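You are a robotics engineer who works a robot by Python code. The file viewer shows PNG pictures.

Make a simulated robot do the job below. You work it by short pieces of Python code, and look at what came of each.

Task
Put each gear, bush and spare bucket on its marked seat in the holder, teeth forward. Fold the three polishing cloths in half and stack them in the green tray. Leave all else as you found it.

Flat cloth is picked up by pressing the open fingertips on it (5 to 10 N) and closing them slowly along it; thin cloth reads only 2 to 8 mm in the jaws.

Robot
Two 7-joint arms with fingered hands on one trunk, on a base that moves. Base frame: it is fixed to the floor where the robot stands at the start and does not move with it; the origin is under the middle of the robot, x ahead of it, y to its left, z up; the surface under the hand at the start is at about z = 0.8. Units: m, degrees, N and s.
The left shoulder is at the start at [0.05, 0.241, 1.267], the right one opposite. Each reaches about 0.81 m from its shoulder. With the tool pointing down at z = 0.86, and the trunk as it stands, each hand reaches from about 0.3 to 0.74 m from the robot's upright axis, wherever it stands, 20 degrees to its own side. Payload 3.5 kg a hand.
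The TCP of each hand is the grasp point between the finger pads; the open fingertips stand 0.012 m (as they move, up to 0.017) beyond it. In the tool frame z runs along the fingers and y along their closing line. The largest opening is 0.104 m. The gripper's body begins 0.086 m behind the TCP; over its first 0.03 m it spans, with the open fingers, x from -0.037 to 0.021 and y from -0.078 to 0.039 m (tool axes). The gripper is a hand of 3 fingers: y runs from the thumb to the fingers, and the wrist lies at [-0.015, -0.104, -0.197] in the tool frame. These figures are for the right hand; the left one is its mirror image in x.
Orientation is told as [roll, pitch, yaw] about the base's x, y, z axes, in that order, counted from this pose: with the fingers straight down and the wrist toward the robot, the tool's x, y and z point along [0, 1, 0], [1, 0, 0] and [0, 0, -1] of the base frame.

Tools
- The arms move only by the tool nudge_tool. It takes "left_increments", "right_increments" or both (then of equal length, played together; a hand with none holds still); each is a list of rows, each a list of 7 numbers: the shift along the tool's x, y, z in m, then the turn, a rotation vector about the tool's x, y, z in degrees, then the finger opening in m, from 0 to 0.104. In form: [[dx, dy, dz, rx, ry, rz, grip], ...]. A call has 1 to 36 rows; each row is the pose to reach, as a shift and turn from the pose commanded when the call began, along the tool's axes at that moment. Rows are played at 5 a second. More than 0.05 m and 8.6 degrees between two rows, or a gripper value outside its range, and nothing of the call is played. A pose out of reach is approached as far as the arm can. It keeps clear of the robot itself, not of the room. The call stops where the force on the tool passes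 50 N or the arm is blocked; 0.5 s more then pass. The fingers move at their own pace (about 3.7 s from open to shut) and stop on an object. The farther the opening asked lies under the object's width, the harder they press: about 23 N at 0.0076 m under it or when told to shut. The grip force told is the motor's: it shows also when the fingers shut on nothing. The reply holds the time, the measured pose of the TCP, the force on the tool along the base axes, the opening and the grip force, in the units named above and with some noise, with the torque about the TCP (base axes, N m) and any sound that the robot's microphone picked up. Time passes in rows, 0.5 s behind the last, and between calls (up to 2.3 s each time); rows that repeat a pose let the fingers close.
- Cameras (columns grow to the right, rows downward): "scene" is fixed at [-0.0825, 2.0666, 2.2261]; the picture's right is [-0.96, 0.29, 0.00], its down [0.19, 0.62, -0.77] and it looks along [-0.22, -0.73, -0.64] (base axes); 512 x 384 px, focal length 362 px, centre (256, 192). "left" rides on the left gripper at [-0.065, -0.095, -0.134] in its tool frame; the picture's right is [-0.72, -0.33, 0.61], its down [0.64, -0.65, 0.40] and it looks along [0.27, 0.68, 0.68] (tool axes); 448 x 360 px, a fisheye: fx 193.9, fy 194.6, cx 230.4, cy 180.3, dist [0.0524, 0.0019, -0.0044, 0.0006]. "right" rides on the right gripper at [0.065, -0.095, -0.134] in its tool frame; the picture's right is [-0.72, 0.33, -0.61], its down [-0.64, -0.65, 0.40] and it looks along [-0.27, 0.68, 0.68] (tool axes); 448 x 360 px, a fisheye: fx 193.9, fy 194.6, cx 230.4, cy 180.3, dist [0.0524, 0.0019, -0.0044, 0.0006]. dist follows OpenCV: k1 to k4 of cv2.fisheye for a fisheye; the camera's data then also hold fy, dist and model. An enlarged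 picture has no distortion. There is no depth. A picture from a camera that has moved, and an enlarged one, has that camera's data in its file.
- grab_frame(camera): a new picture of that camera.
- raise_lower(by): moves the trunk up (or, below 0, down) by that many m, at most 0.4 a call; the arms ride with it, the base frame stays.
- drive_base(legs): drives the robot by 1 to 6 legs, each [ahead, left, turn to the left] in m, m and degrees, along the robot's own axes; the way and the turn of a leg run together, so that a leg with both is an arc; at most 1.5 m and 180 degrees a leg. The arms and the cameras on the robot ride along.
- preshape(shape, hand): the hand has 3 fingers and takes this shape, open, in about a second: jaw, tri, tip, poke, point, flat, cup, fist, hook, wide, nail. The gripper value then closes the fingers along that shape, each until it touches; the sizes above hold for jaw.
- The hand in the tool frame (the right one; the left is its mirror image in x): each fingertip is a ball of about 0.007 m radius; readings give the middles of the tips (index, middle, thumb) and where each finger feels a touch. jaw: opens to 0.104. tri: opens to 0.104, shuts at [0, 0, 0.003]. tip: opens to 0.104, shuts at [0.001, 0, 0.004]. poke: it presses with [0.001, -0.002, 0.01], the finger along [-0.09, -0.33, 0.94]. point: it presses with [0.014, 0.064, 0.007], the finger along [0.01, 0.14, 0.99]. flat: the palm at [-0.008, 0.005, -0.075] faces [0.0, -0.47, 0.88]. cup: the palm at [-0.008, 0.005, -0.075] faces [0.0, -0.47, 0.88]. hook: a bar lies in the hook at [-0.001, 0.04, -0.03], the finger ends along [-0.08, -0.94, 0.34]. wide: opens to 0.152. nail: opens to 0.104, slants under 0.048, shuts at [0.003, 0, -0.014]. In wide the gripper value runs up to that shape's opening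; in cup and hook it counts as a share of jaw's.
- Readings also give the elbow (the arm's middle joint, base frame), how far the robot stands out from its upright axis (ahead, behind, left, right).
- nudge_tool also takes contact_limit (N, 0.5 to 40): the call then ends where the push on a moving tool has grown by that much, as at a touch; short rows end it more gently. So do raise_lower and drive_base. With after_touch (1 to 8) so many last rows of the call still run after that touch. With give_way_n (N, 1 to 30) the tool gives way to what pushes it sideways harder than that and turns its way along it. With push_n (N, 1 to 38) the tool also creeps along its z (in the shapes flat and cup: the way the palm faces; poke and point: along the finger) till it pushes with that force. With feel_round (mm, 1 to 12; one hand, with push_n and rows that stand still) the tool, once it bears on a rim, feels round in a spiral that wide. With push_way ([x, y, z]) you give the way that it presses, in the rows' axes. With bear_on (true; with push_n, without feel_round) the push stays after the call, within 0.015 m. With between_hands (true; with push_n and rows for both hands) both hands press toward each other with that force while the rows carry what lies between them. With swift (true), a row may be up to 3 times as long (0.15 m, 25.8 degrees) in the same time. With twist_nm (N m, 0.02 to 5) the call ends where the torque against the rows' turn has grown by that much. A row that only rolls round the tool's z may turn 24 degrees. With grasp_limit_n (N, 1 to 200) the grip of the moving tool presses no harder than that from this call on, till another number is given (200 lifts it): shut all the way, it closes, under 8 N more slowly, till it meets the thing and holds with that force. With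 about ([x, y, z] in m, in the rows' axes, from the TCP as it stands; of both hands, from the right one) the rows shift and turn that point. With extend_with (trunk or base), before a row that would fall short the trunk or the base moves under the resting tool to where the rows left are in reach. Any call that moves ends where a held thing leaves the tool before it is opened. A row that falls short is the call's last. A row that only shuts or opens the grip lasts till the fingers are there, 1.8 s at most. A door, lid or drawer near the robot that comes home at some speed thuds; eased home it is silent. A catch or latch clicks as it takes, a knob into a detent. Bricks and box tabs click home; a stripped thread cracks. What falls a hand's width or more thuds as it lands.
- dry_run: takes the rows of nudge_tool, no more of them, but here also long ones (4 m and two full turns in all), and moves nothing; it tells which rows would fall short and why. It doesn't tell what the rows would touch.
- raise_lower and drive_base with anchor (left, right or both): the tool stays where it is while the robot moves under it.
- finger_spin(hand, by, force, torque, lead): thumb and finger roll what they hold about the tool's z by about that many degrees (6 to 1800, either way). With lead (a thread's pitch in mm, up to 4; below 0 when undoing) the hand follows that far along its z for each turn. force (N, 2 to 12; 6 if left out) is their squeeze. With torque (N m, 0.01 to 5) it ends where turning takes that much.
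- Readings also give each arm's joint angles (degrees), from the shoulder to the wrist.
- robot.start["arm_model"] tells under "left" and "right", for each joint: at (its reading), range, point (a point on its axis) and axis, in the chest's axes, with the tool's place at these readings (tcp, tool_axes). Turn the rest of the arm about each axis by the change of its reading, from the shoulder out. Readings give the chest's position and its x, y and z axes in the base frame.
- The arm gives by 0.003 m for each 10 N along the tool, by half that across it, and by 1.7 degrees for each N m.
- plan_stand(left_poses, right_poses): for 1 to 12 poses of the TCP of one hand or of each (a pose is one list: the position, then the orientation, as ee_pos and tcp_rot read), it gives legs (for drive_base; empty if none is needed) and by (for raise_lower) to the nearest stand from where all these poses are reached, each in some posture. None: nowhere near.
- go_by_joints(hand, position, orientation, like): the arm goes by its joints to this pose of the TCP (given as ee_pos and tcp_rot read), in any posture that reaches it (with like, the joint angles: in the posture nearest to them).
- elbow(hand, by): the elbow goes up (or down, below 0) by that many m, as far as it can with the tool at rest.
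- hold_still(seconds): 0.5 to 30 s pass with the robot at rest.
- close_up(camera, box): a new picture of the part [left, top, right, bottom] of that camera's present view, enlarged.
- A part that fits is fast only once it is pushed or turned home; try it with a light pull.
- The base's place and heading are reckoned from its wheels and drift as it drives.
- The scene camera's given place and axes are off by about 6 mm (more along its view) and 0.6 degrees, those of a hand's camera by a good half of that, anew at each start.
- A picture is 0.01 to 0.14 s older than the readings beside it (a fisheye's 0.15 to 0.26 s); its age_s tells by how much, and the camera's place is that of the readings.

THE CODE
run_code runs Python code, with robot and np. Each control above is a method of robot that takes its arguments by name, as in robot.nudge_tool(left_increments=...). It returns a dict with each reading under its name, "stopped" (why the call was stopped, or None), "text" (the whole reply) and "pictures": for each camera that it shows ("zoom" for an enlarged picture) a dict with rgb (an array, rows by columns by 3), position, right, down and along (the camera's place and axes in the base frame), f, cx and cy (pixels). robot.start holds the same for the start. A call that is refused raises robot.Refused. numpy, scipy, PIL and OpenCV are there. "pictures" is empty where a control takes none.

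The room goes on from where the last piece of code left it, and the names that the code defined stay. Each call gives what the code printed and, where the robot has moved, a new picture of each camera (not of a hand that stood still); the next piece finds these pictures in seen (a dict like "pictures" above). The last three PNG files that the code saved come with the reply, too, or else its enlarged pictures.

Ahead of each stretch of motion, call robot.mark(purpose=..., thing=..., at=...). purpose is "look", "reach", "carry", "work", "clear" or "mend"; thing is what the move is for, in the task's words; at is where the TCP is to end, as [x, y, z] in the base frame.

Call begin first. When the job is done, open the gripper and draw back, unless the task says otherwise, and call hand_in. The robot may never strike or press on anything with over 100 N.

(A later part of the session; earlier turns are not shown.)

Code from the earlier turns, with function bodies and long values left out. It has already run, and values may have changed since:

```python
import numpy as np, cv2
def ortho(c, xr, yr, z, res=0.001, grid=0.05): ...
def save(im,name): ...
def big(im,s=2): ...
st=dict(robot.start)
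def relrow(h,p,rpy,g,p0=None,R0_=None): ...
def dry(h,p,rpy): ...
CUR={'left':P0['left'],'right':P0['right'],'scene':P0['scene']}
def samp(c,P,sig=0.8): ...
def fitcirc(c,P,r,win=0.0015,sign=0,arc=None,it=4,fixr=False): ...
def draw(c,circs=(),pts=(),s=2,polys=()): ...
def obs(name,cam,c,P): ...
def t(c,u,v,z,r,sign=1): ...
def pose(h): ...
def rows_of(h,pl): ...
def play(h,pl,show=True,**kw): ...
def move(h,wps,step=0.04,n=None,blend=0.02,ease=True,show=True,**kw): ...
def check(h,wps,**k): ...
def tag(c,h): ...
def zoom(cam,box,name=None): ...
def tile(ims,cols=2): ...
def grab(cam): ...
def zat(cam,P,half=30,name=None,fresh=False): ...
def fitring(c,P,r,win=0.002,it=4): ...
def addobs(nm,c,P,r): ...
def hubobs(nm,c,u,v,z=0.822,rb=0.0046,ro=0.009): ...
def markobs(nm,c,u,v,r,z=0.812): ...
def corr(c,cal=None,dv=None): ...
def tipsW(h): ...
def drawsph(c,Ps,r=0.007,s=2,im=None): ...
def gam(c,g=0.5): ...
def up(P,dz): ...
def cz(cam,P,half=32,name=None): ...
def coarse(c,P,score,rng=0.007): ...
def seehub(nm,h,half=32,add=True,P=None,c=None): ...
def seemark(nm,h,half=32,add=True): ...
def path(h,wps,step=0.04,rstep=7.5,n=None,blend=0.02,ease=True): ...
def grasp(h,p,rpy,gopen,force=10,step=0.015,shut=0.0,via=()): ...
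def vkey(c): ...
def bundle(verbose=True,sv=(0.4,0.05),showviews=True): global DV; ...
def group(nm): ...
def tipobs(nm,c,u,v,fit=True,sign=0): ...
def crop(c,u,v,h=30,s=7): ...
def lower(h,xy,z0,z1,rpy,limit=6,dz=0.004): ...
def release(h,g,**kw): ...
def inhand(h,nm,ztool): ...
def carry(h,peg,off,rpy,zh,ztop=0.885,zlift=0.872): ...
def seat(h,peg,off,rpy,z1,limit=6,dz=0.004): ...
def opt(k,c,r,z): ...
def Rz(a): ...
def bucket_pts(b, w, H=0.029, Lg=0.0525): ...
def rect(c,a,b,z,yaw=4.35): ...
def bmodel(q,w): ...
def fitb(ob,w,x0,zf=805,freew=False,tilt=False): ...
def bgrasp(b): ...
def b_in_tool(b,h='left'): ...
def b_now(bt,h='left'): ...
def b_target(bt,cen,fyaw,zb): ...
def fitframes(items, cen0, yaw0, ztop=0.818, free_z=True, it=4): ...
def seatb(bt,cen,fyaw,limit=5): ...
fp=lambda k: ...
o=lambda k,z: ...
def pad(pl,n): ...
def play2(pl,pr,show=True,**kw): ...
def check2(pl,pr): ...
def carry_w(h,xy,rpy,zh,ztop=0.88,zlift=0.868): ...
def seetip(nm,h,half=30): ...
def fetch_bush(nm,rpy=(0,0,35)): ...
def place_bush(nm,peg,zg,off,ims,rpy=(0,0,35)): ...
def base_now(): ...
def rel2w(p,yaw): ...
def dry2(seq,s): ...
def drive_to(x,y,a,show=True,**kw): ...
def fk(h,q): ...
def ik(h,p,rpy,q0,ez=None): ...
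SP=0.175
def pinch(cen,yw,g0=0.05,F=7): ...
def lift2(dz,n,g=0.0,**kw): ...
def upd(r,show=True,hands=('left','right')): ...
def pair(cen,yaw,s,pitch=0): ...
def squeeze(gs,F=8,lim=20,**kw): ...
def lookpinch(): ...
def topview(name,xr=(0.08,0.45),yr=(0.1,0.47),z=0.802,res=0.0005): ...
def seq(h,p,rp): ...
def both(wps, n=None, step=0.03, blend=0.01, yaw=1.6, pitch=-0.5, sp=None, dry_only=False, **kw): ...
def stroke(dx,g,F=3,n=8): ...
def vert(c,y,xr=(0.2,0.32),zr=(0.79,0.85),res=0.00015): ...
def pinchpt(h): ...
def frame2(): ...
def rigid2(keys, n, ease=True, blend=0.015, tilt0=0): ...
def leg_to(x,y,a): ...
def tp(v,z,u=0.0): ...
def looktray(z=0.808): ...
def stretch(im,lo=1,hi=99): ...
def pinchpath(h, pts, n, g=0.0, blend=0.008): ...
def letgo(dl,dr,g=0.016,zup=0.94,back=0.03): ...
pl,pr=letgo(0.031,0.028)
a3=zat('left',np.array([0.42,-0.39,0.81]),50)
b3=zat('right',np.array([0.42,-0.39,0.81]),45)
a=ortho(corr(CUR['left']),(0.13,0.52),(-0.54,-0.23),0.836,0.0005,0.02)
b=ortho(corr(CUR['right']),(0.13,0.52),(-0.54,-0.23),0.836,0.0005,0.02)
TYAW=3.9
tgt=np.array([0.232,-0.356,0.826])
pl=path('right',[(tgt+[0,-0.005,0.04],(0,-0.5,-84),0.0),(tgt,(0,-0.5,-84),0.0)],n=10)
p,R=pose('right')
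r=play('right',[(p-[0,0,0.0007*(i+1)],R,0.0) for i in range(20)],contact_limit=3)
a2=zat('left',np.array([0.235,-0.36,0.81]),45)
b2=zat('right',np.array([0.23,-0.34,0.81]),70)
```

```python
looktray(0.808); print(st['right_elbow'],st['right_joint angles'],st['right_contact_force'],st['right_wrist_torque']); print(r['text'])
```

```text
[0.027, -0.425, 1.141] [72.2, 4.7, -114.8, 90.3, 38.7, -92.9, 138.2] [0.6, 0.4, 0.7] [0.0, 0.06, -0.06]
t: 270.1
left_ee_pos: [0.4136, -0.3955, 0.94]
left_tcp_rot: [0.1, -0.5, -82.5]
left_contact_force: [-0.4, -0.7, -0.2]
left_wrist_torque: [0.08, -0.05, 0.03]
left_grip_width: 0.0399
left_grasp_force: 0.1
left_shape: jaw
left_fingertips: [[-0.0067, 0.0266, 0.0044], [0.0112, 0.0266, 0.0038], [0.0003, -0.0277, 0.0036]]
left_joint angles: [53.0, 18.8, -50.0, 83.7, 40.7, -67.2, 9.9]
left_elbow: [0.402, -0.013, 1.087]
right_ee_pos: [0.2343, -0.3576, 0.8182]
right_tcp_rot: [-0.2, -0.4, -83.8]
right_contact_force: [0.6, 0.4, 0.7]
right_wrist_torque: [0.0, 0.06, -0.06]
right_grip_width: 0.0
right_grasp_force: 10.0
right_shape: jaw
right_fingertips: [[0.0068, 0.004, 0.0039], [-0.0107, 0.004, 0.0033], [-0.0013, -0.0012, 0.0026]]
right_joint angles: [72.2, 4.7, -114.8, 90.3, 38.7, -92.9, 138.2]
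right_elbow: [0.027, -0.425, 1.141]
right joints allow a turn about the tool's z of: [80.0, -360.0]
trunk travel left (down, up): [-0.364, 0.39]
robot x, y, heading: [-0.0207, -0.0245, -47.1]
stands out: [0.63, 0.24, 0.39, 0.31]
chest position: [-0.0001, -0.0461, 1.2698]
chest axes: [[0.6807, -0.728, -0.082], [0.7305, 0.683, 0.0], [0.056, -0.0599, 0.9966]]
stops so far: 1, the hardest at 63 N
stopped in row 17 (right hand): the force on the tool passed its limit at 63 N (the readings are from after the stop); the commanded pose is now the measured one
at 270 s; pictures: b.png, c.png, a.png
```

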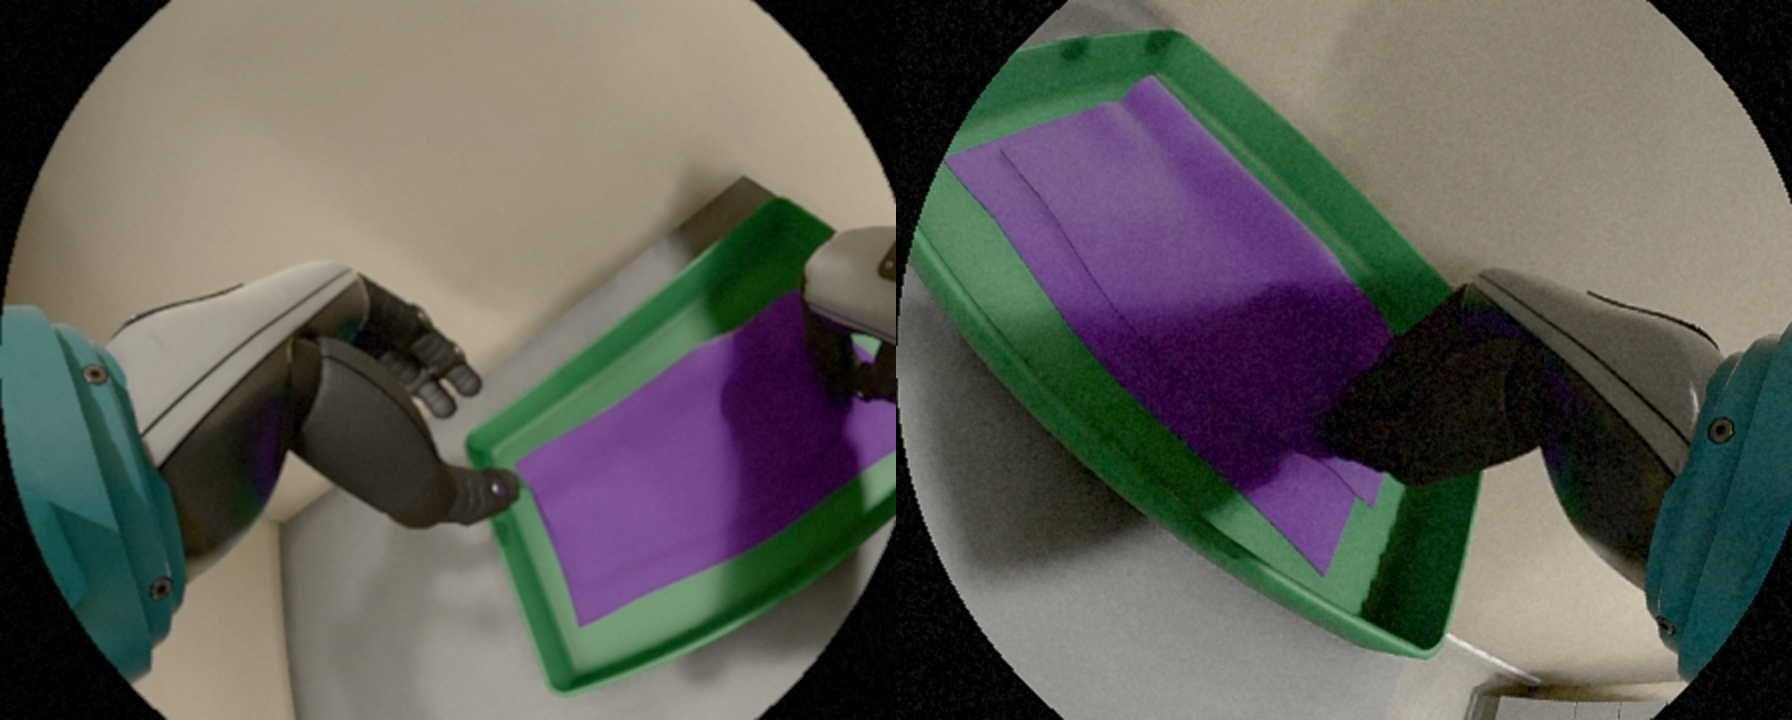

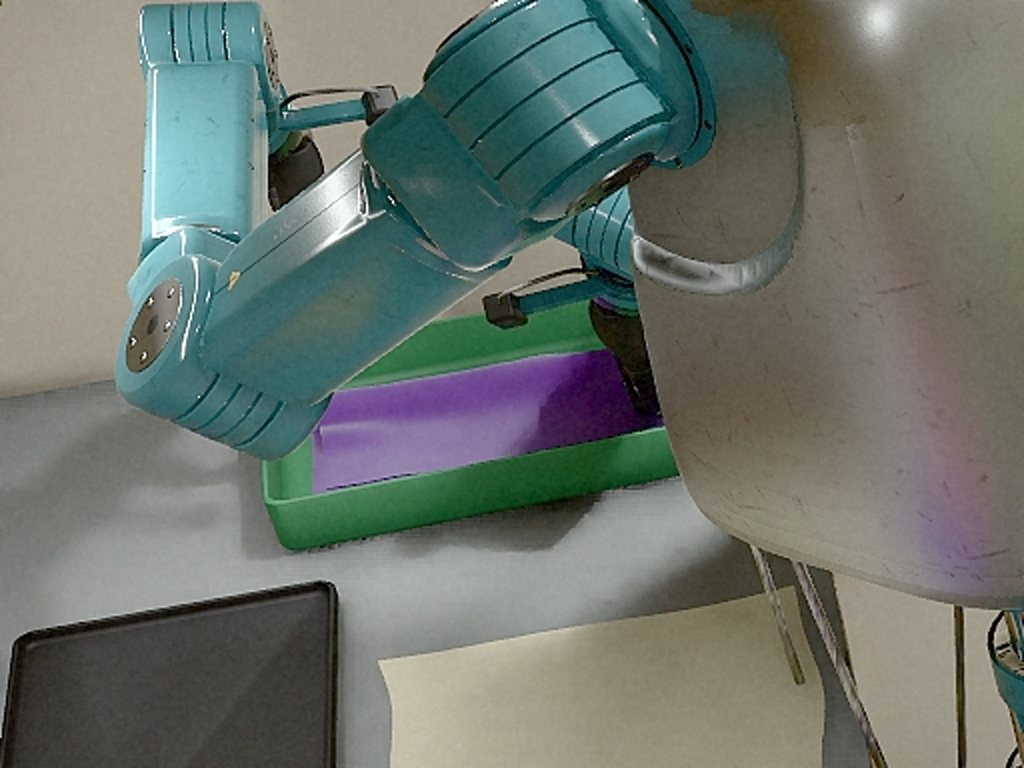

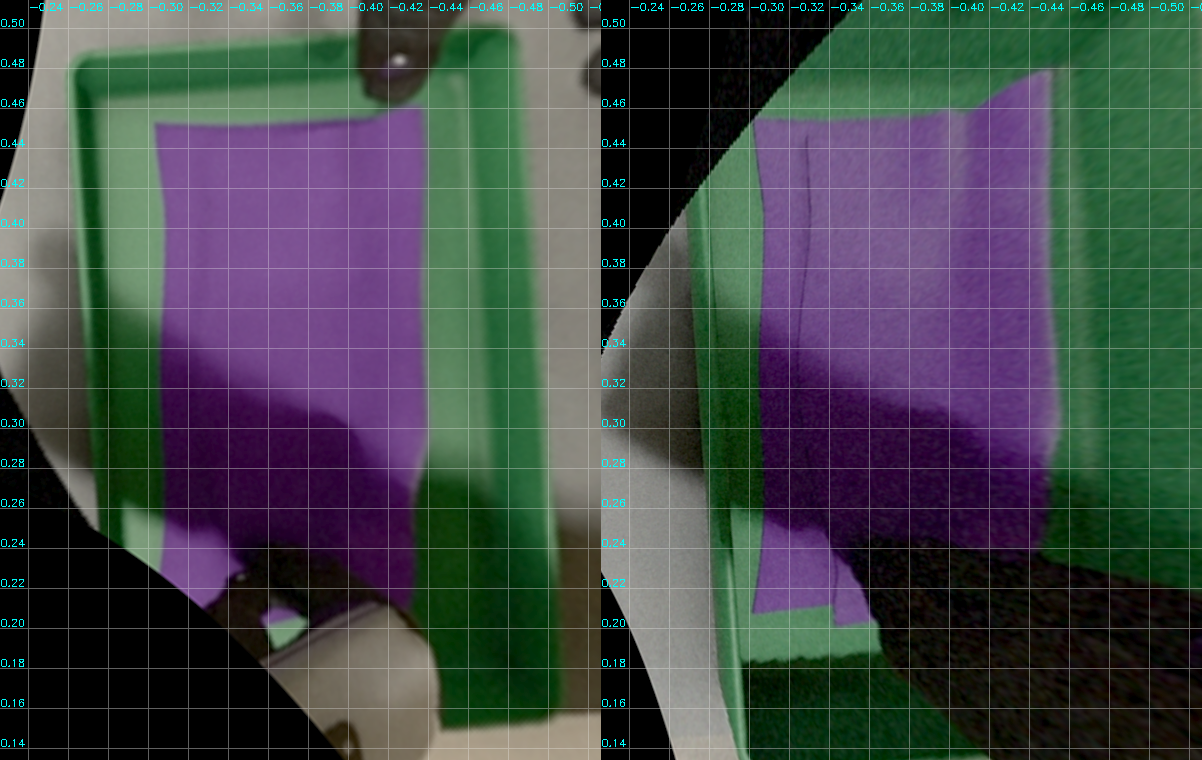

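```python
robot.mark(purpose="work",thing="purple polishing cloth",at=[0.233,-0.345,0.819])
p,R=pose('right')
s=(1-np.cos(np.linspace(0,np.pi,7)[1:]))/2
r=play('right',[(p+np.array([0.001*k,0.012*k,0.0005]),R,0.0) for k in s],contact_limit=6)
grab('left');grab('right')
xr=(0.17,0.48);yr=(-0.48,-0.26)
a=ortho(corr(CUR['left']),xr,yr,0.808,0.0004,0.02); b=ortho(corr(CUR['right']),xr,yr,0.808,0.0004,0.02)
save(np.hstack([gam({'rgb':a},0.6)['rgb'],gam({'rgb':b},0.6)['rgb']]),'a.png')
a2=zat('left',np.array([0.235,-0.36,0.81]),45); b2=zat('right',np.array([0.23,-0.33,0.81]),70)
save(tile([big(gam(a2,0.6)['rgb']),big(gam(b2,0.6)['rgb'])]),'c.png')
```

```text
t 271.7 stopped: None
  right [ 0.2358 -0.3453  0.818 ] [  0.3  -0.6 -83.9] F [0.1, -1.1, 0.3] w 0.0 gf 10.0
   right joints allow a turn about the tool's z of: [80.0, -360.0] | stops so far: 1, the hardest at 63 N
at 272 s; pictures: scene, right, a.png, c.png
```

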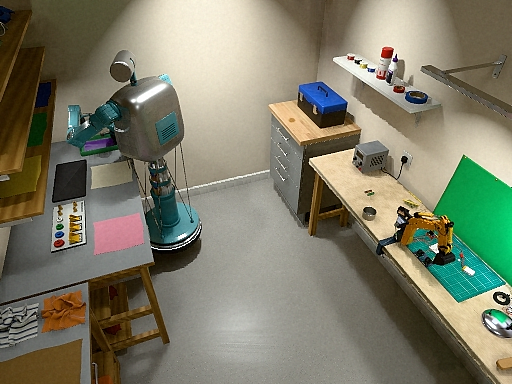

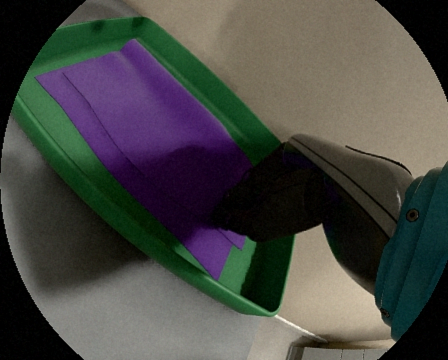

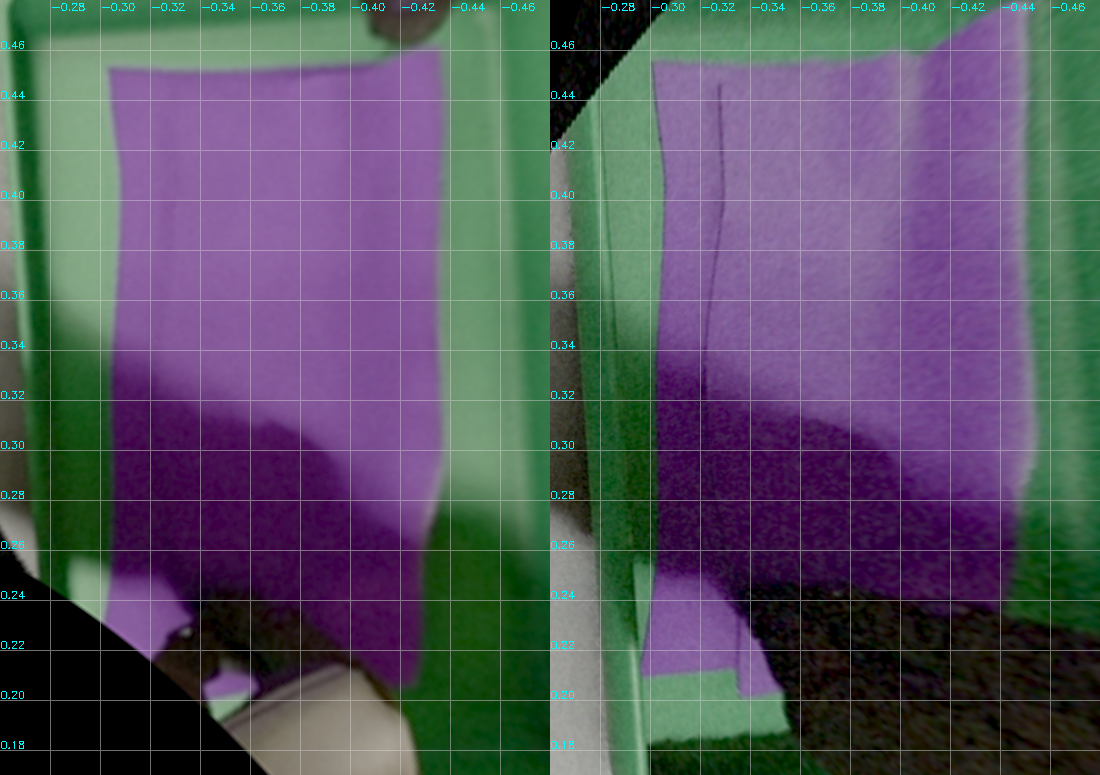

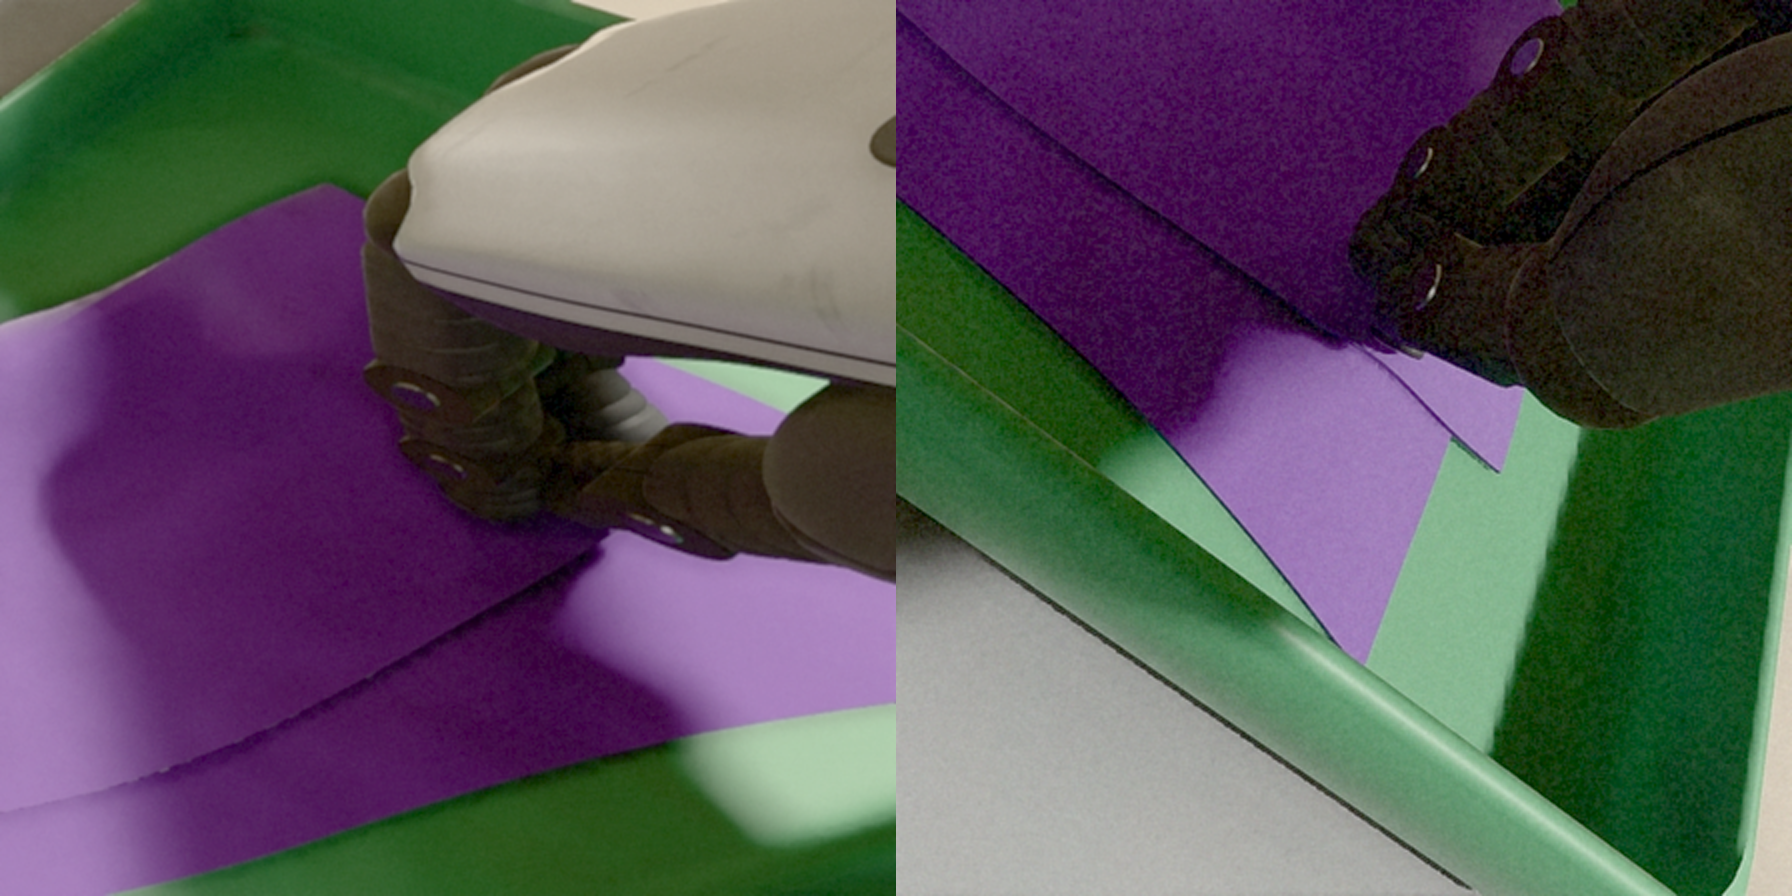

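```python
robot.mark(purpose="work",thing="purple polishing cloth",at=[0.234,-0.388,0.823])
p,R=pose('right')
pl=path('right',[(p+[0,-0.003,0.022],(0,-0.5,-84)),((0.237,-0.395,0.850),None),((0.238,-0.441,0.848),None),((0.238,-0.442,0.8235),None)],n=13,blend=0.008)
r=play('right',pl); print(st['right_elbow'])
p,R=pose('right')
pl=path('right',[((0.2345,-0.388,0.8228),None)],n=10)
r=play('right',pl,contact_limit=6)
grab('left');grab('right')
xr=(0.17,0.48);yr=(-0.50,-0.26)
a=ortho(corr(CUR['left']),xr,yr,0.808,0.0004,0.02); b=ortho(corr(CUR['right']),xr,yr,0.808,0.0004,0.02)
save(np.hstack([gam({'rgb':a},0.6)['rgb'],gam({'rgb':b},0.6)['rgb']]),'a.png')
a2=zat('left',np.array([0.245,-0.38,0.81]),45); b2=zat('right',np.array([0.23,-0.35,0.81]),80)
save(tile([big(gam(a2,0.6)['rgb']),big(gam(b2,0.6)['rgb'])]),'c.png')
```

```text
t 274.6 stopped: None
  right [ 0.2377 -0.4424  0.824 ] [ -0.3  -0.8 -83.8] F [0.0, -0.1, 0.5] w 0.0 gf 3.1
   right joints allow a turn about the tool's z of: [80.0, -170.0] | stops so far: 1, the hardest at 63 N
[-0.001, -0.456, 1.157]
t 277.4 stopped: None
  right [ 0.2349 -0.3877  0.8234] [ -0.3  -0.8 -83.8] F [1.1, -1.4, 0.1] w 0.0 gf 10.2
   right joints allow a turn about the tool's z of: [90.0, -210.0] | stops so far: 1, the hardest at 63 N
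at 277 s; pictures: scene, right, a.png, c.png
```

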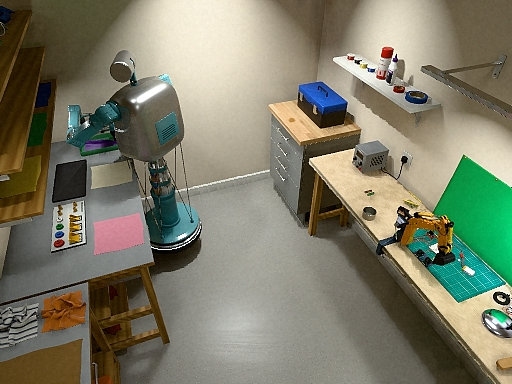

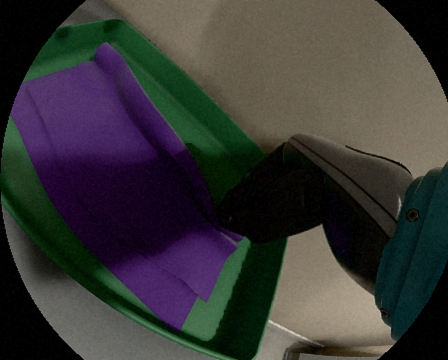

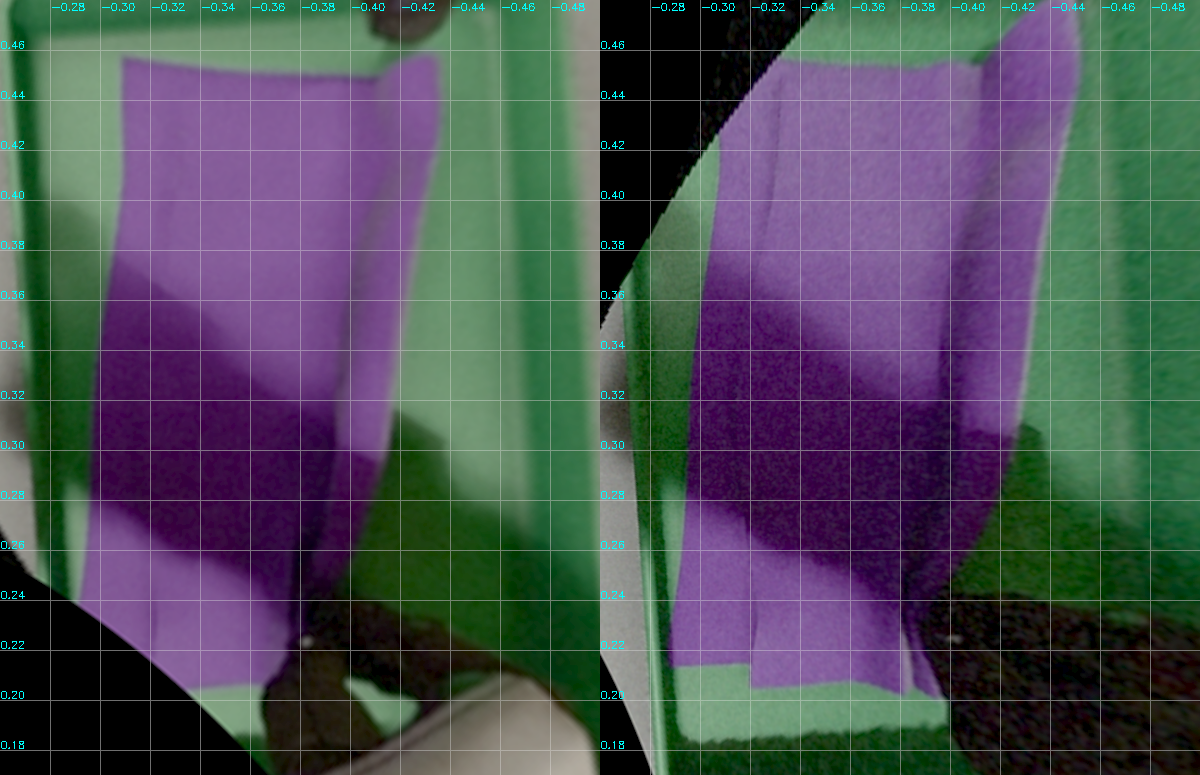

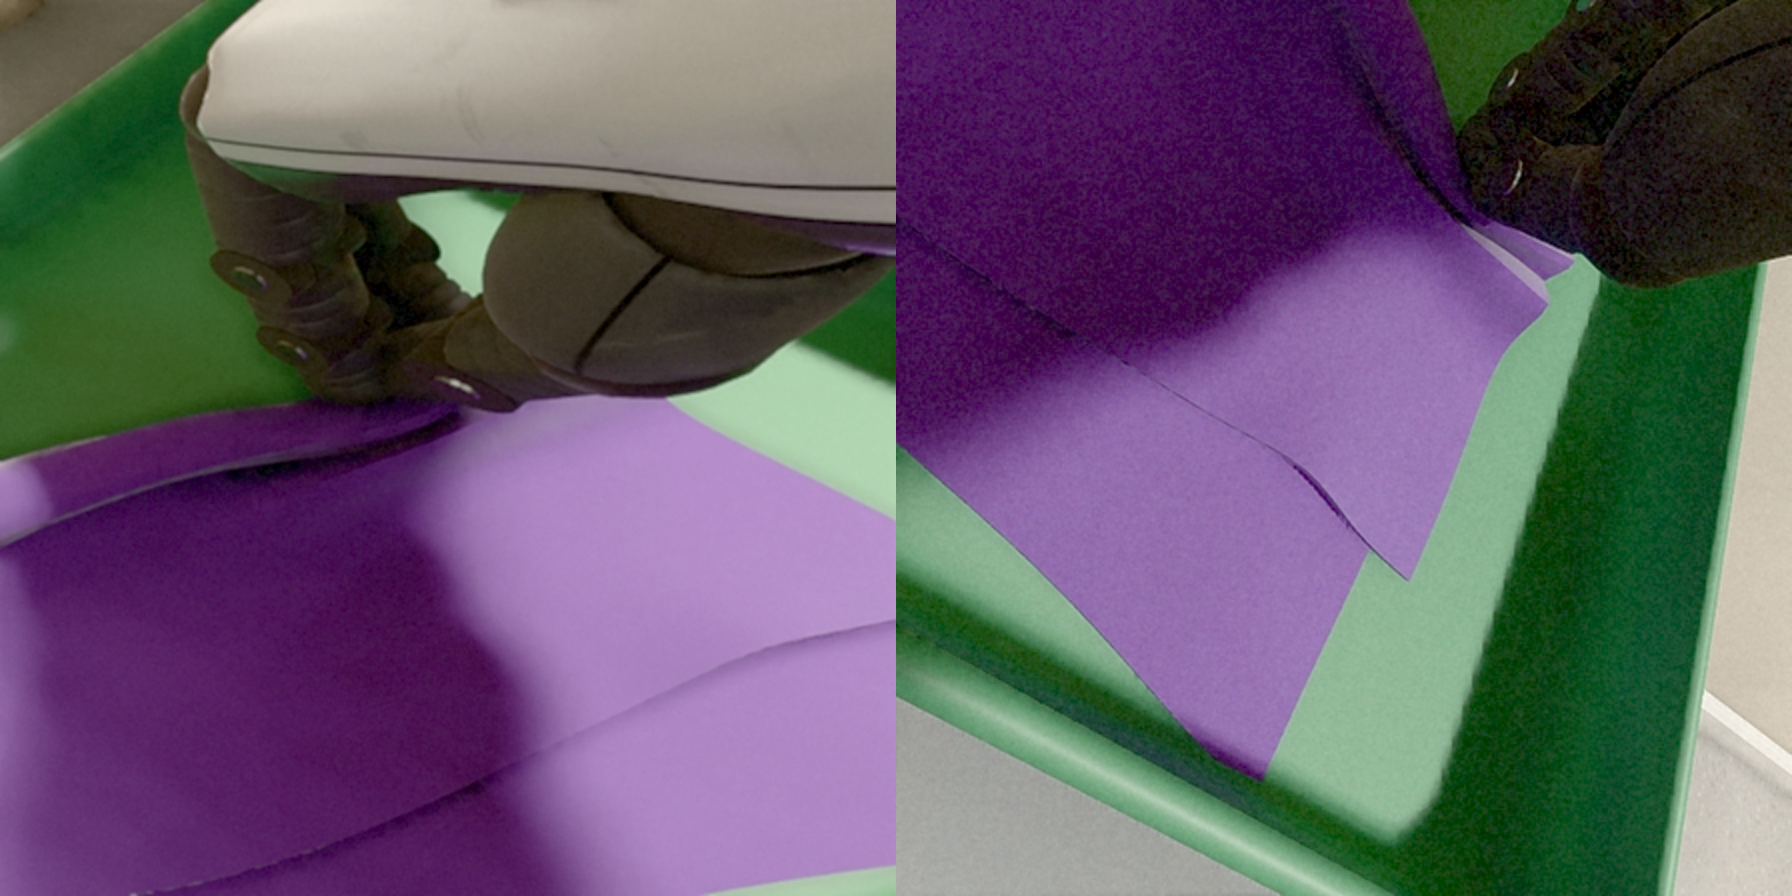

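```python
robot.mark(purpose="mend",thing="purple polishing cloth",at=[0.237,-0.425,0.823])
pl=path('right',[((0.237,-0.425,0.8228),None)],n=8)
r=play('right',pl,contact_limit=6)
def lookR():
    grab('left');grab('right')
    xr=(0.17,0.48);yr=(-0.50,-0.26)
    a=ortho(corr(CUR['left']),xr,yr,0.808,0.0004,0.02); b=ortho(corr(CUR['right']),xr,yr,0.808,0.0004,0.02)
    save(np.hstack([gam({'rgb':a},0.6)['rgb'],gam({'rgb':b},0.6)['rgb']]),'a.png')
    a2=zat('left',np.array([0.255,-0.39,0.81]),45); b2=zat('right',np.array([0.24,-0.38,0.81]),80)
    save(tile([big(gam(a2,0.6)['rgb']),big(gam(b2,0.6)['rgb'])]),'c.png')
lookR()
```

```text
t 279.8 stopped: None
  right [ 0.2368 -0.4252  0.822 ] [ -0.3  -0.8 -83.8] F [0.5, 0.0, 0.9] w 0.0 gf 3.3
   right joints allow a turn about the tool's z of: [80.0, -180.0] | stops so far: 1, the hardest at 63 N
at 280 s; pictures: scene, right, a.png, c.png
```

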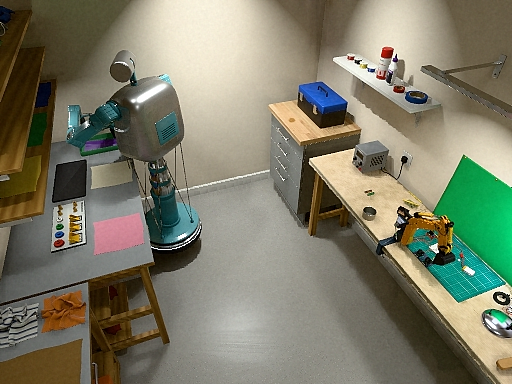

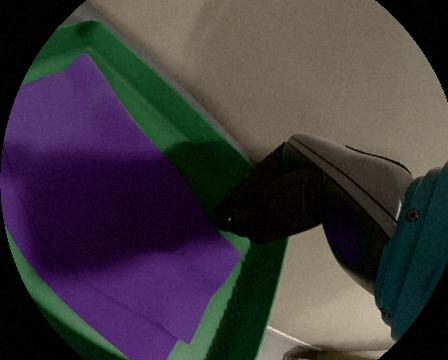

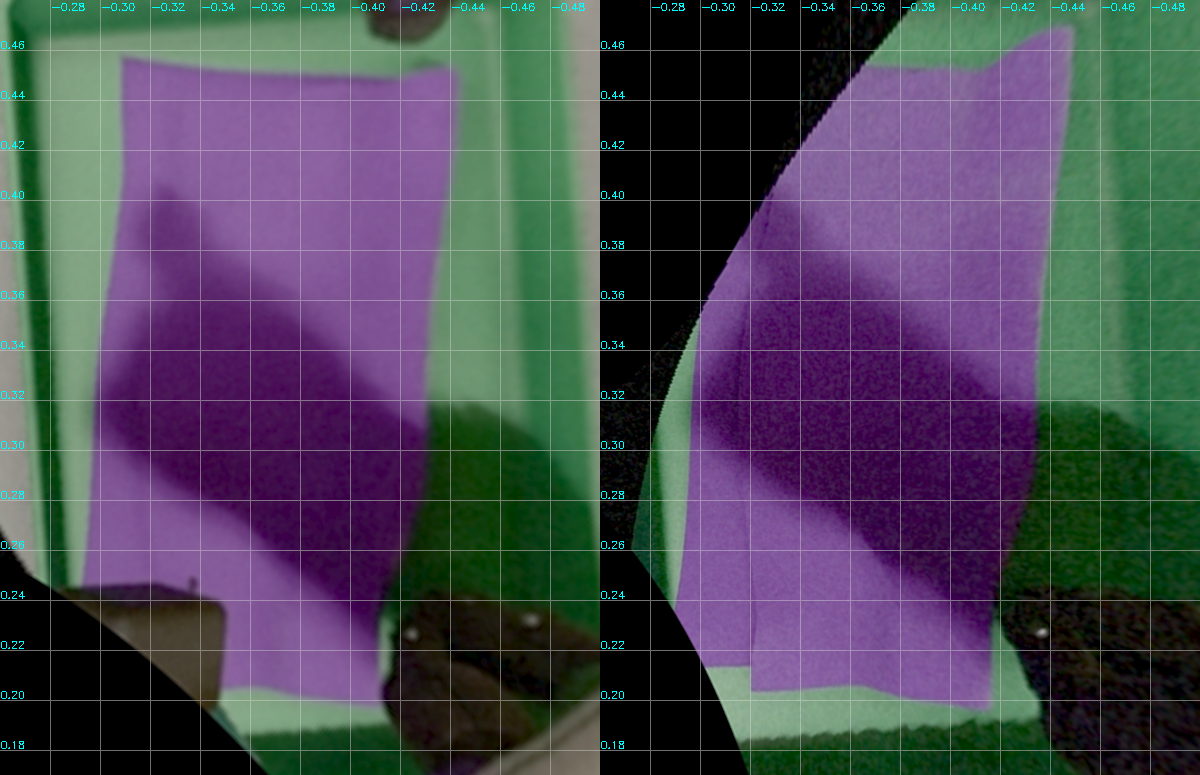

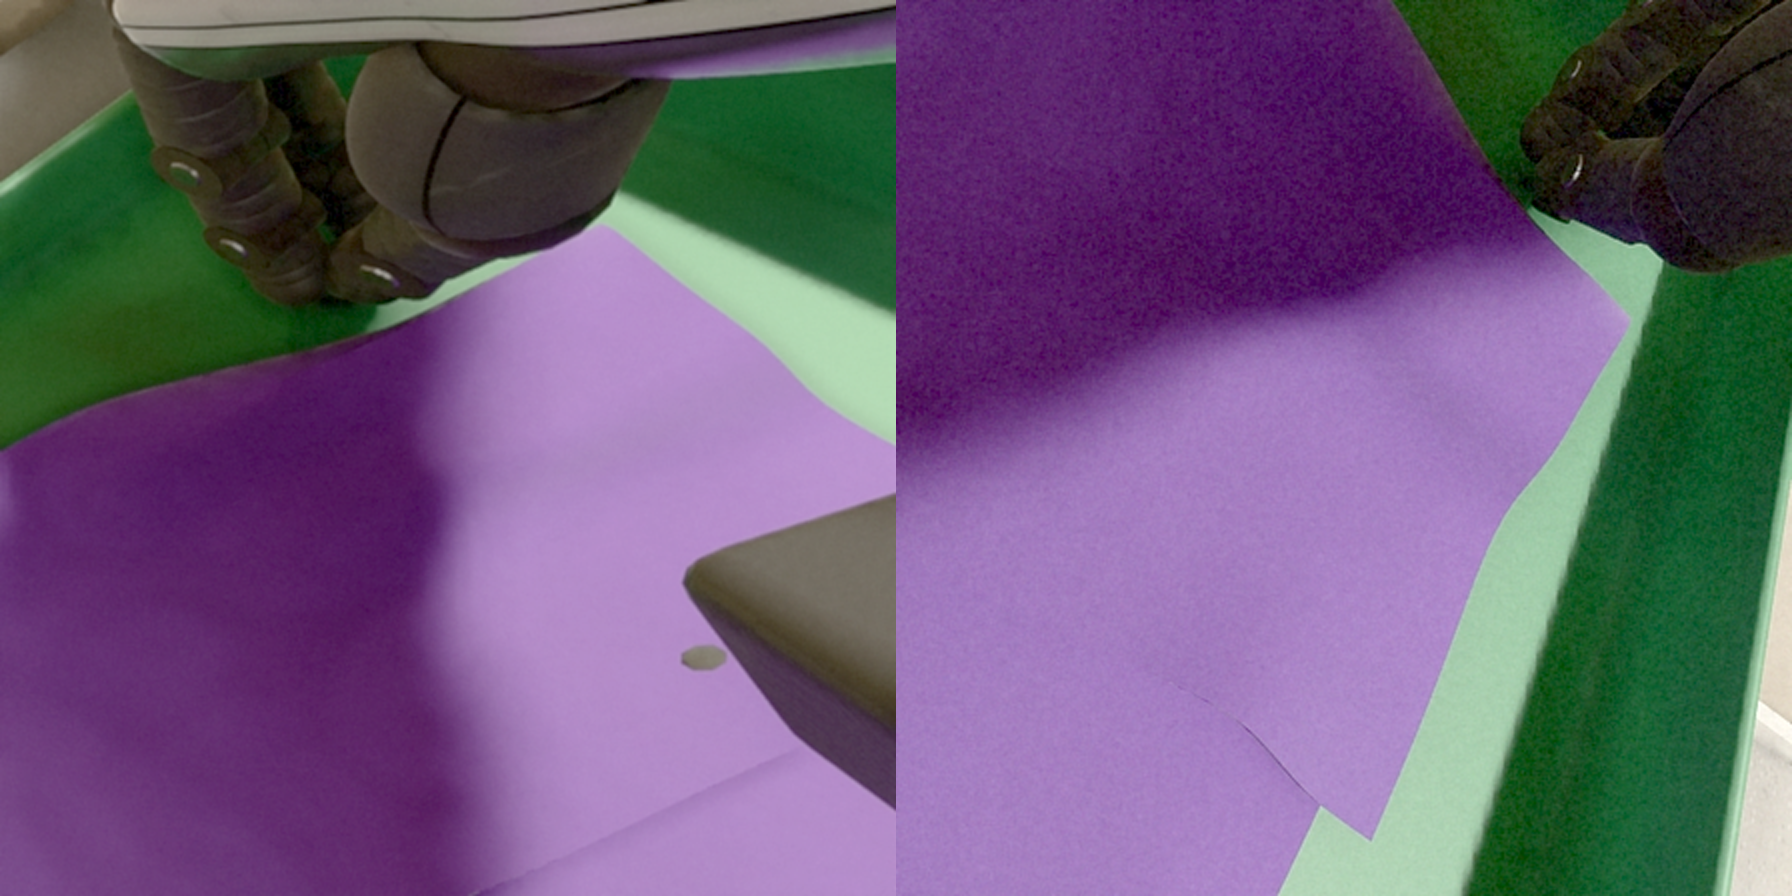

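```python
robot.mark(purpose="reach",thing="beige polishing cloth",at=[0.366,0.0,0.93])
cen=np.array([0.325,-0.335,0.93]); (pL,rL),(pR,rR)=pair(cen,-89,SP,-0.5)
p,R=pose('right')
pr=path('right',[(p+[0,0.002,0.03],None,0.0),(p+[0,0.02,0.07],None,0.04),(pR,rR,0.04)],n=9,blend=0.015)
pl=path('left',[(pL,rL,0.04)],n=9)
print(check2(pl,pr))
r=play2(pl,pr); print(st['left_elbow'],st['right_elbow'])
b,a0=base_now(); tgt=b[:2]+np.array([0.279,0.008+0.126-0.136])-cen[:2]
leg=leg_to(tgt[0],tgt[1],a0); print(tgt,leg)
r=upd(robot.drive_base(legs=[leg]))
print(base_now(),st['left_elbow'],st['right_elbow'])
grab('scene');grab('left');grab('right')
topview('a.png',(0.1,0.47),(-0.18,0.19),0.802,0.0005)
```

```text
['every row is in reach']
t 282.0 stopped: None
  left [ 0.4123 -0.3334  0.9301] [  0.   -0.7 -88.8] F [0.6, -0.9, 0.2] w 0.0399 gf 0.0
  right [ 0.2381 -0.3362  0.9311] [  0.   -0.4 -89.3] F [0.3, -0.2, 0.2] w 0.0392 gf 0.0
   left joints allow a turn about the tool's z of: [90.0, -50.0] | right joints allow a turn about the tool's z of: [40.0, -120.0] | stops so far: 1, the hardest at 63 N
[0.418, 0.049, 1.077] [0.041, -0.435, 1.19]
[-0.0667  0.3085] [-0.27524994526830737, 0.19298307601910025, 0.0]
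t 284.6 stopped: None
  left [ 0.363  -0.0024  0.9304] [  0.   -0.7 -88.9] F [0.1, -0.5, 0.6] w 0.0399 gf 0.0
  right [ 0.1884 -0.0052  0.9308] [  0.   -0.5 -89.4] F [0.4, -0.7, -0.3] w 0.0392 gf 0.0
   stops so far: 1, the hardest at 63 N
(array([-0.0649,  0.3045,  0.    ]), -47.0) [0.369, 0.38, 1.077] [-0.008, -0.104, 1.189]
at 285 s; pictures: scene, right, left, a.png
```

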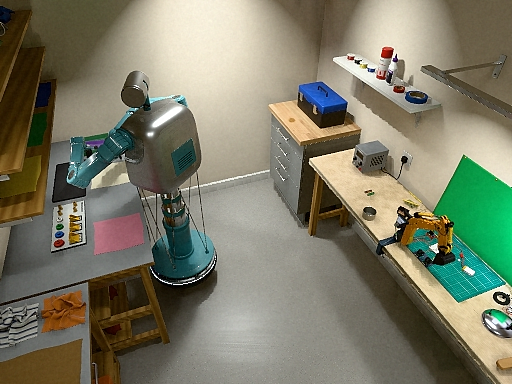

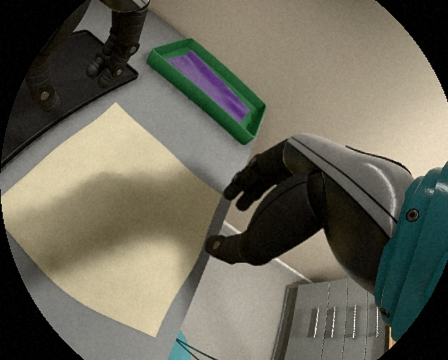

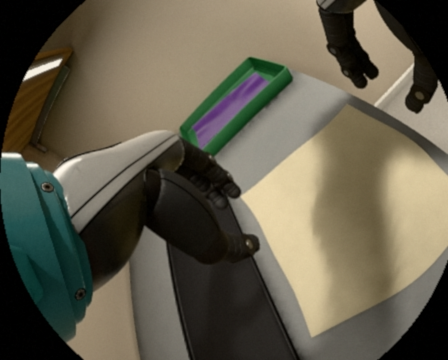

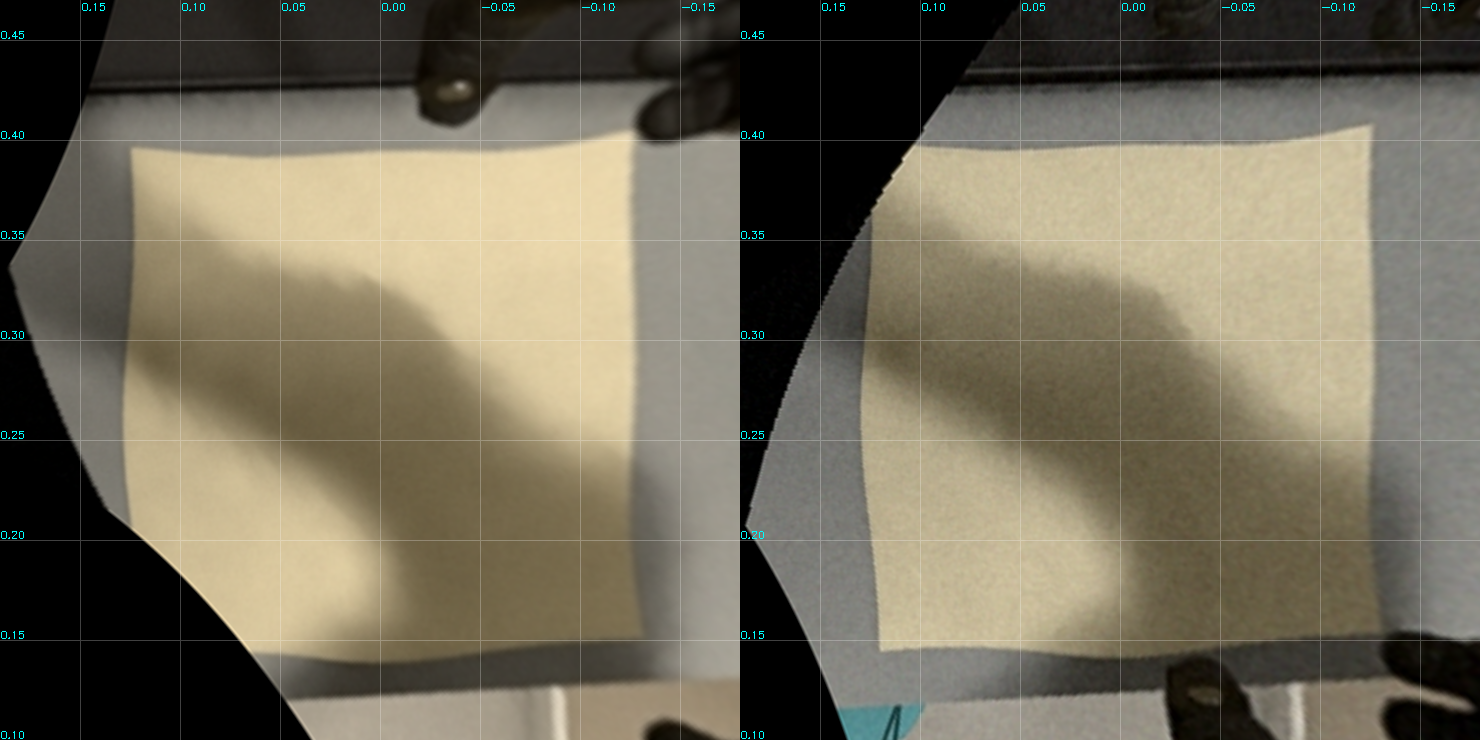

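```python
CY=-88.7; cen=np.array([0.2713,-0.0124,0.814])
robot.mark(purpose="reach",thing="beige polishing cloth",at=[0.359,-0.010,0.814])
r=both([(cen+[0,0,0.03],0.04,CY),(cen,0.04,CY)],n=9)
robot.mark(purpose="work",thing="beige polishing cloth",at=[0.359,-0.010,0.812])
squeeze([0.04]*4+[0.0]*3,F=8,lim=7)
lookpinch()
```

```text
t 286.6 stopped: None
  left [ 0.3586 -0.0106  0.8135] [  0.   -0.7 -88.9] F [-0.7, -0.1, 0.6] w 0.0399 gf 0.0
  right [ 0.1842 -0.0143  0.8142] [ -0.1  -0.5 -88.9] F [0.2, 0.0, 0.1] w 0.0392 gf 0.1
   left joints allow a turn about the tool's z of: [60.0, -50.0] | right joints allow a turn about the tool's z of: [70.0, -360.0] | stops so far: 1, the hardest at 63 N
t 290.6 stopped: None
  left [ 0.359  -0.0107  0.8113] [  0.1  -0.7 -88.9] F [-1.6, 1.1, 8.4] w 0.0024 gf 6.7
  right [ 0.1848 -0.0124  0.8119] [  0.2  -0.2 -88.8] F [2.5, 1.2, 6.7] w 0.0 gf 7.1
   left joints allow a turn about the tool's z of: [60.0, -50.0] | right joints allow a turn about the tool's z of: [90.0, -360.0] | stops so far: 1, the hardest at 63 N
left [[-0.0057, -0.0008, 0.0026], [0.0111, -0.0017, 0.0027], [0.0, -0.0156, 0.0019]] [None, None, [-0.0031, -0.0191, 0.011]]
right [[0.0061, -0.0011, 0.0026], [-0.011, -0.0022, 0.0028], [0.001, -0.0166, 0.0025]] None
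at 291 s; pictures: scene, right, left, a.png, b.png
```

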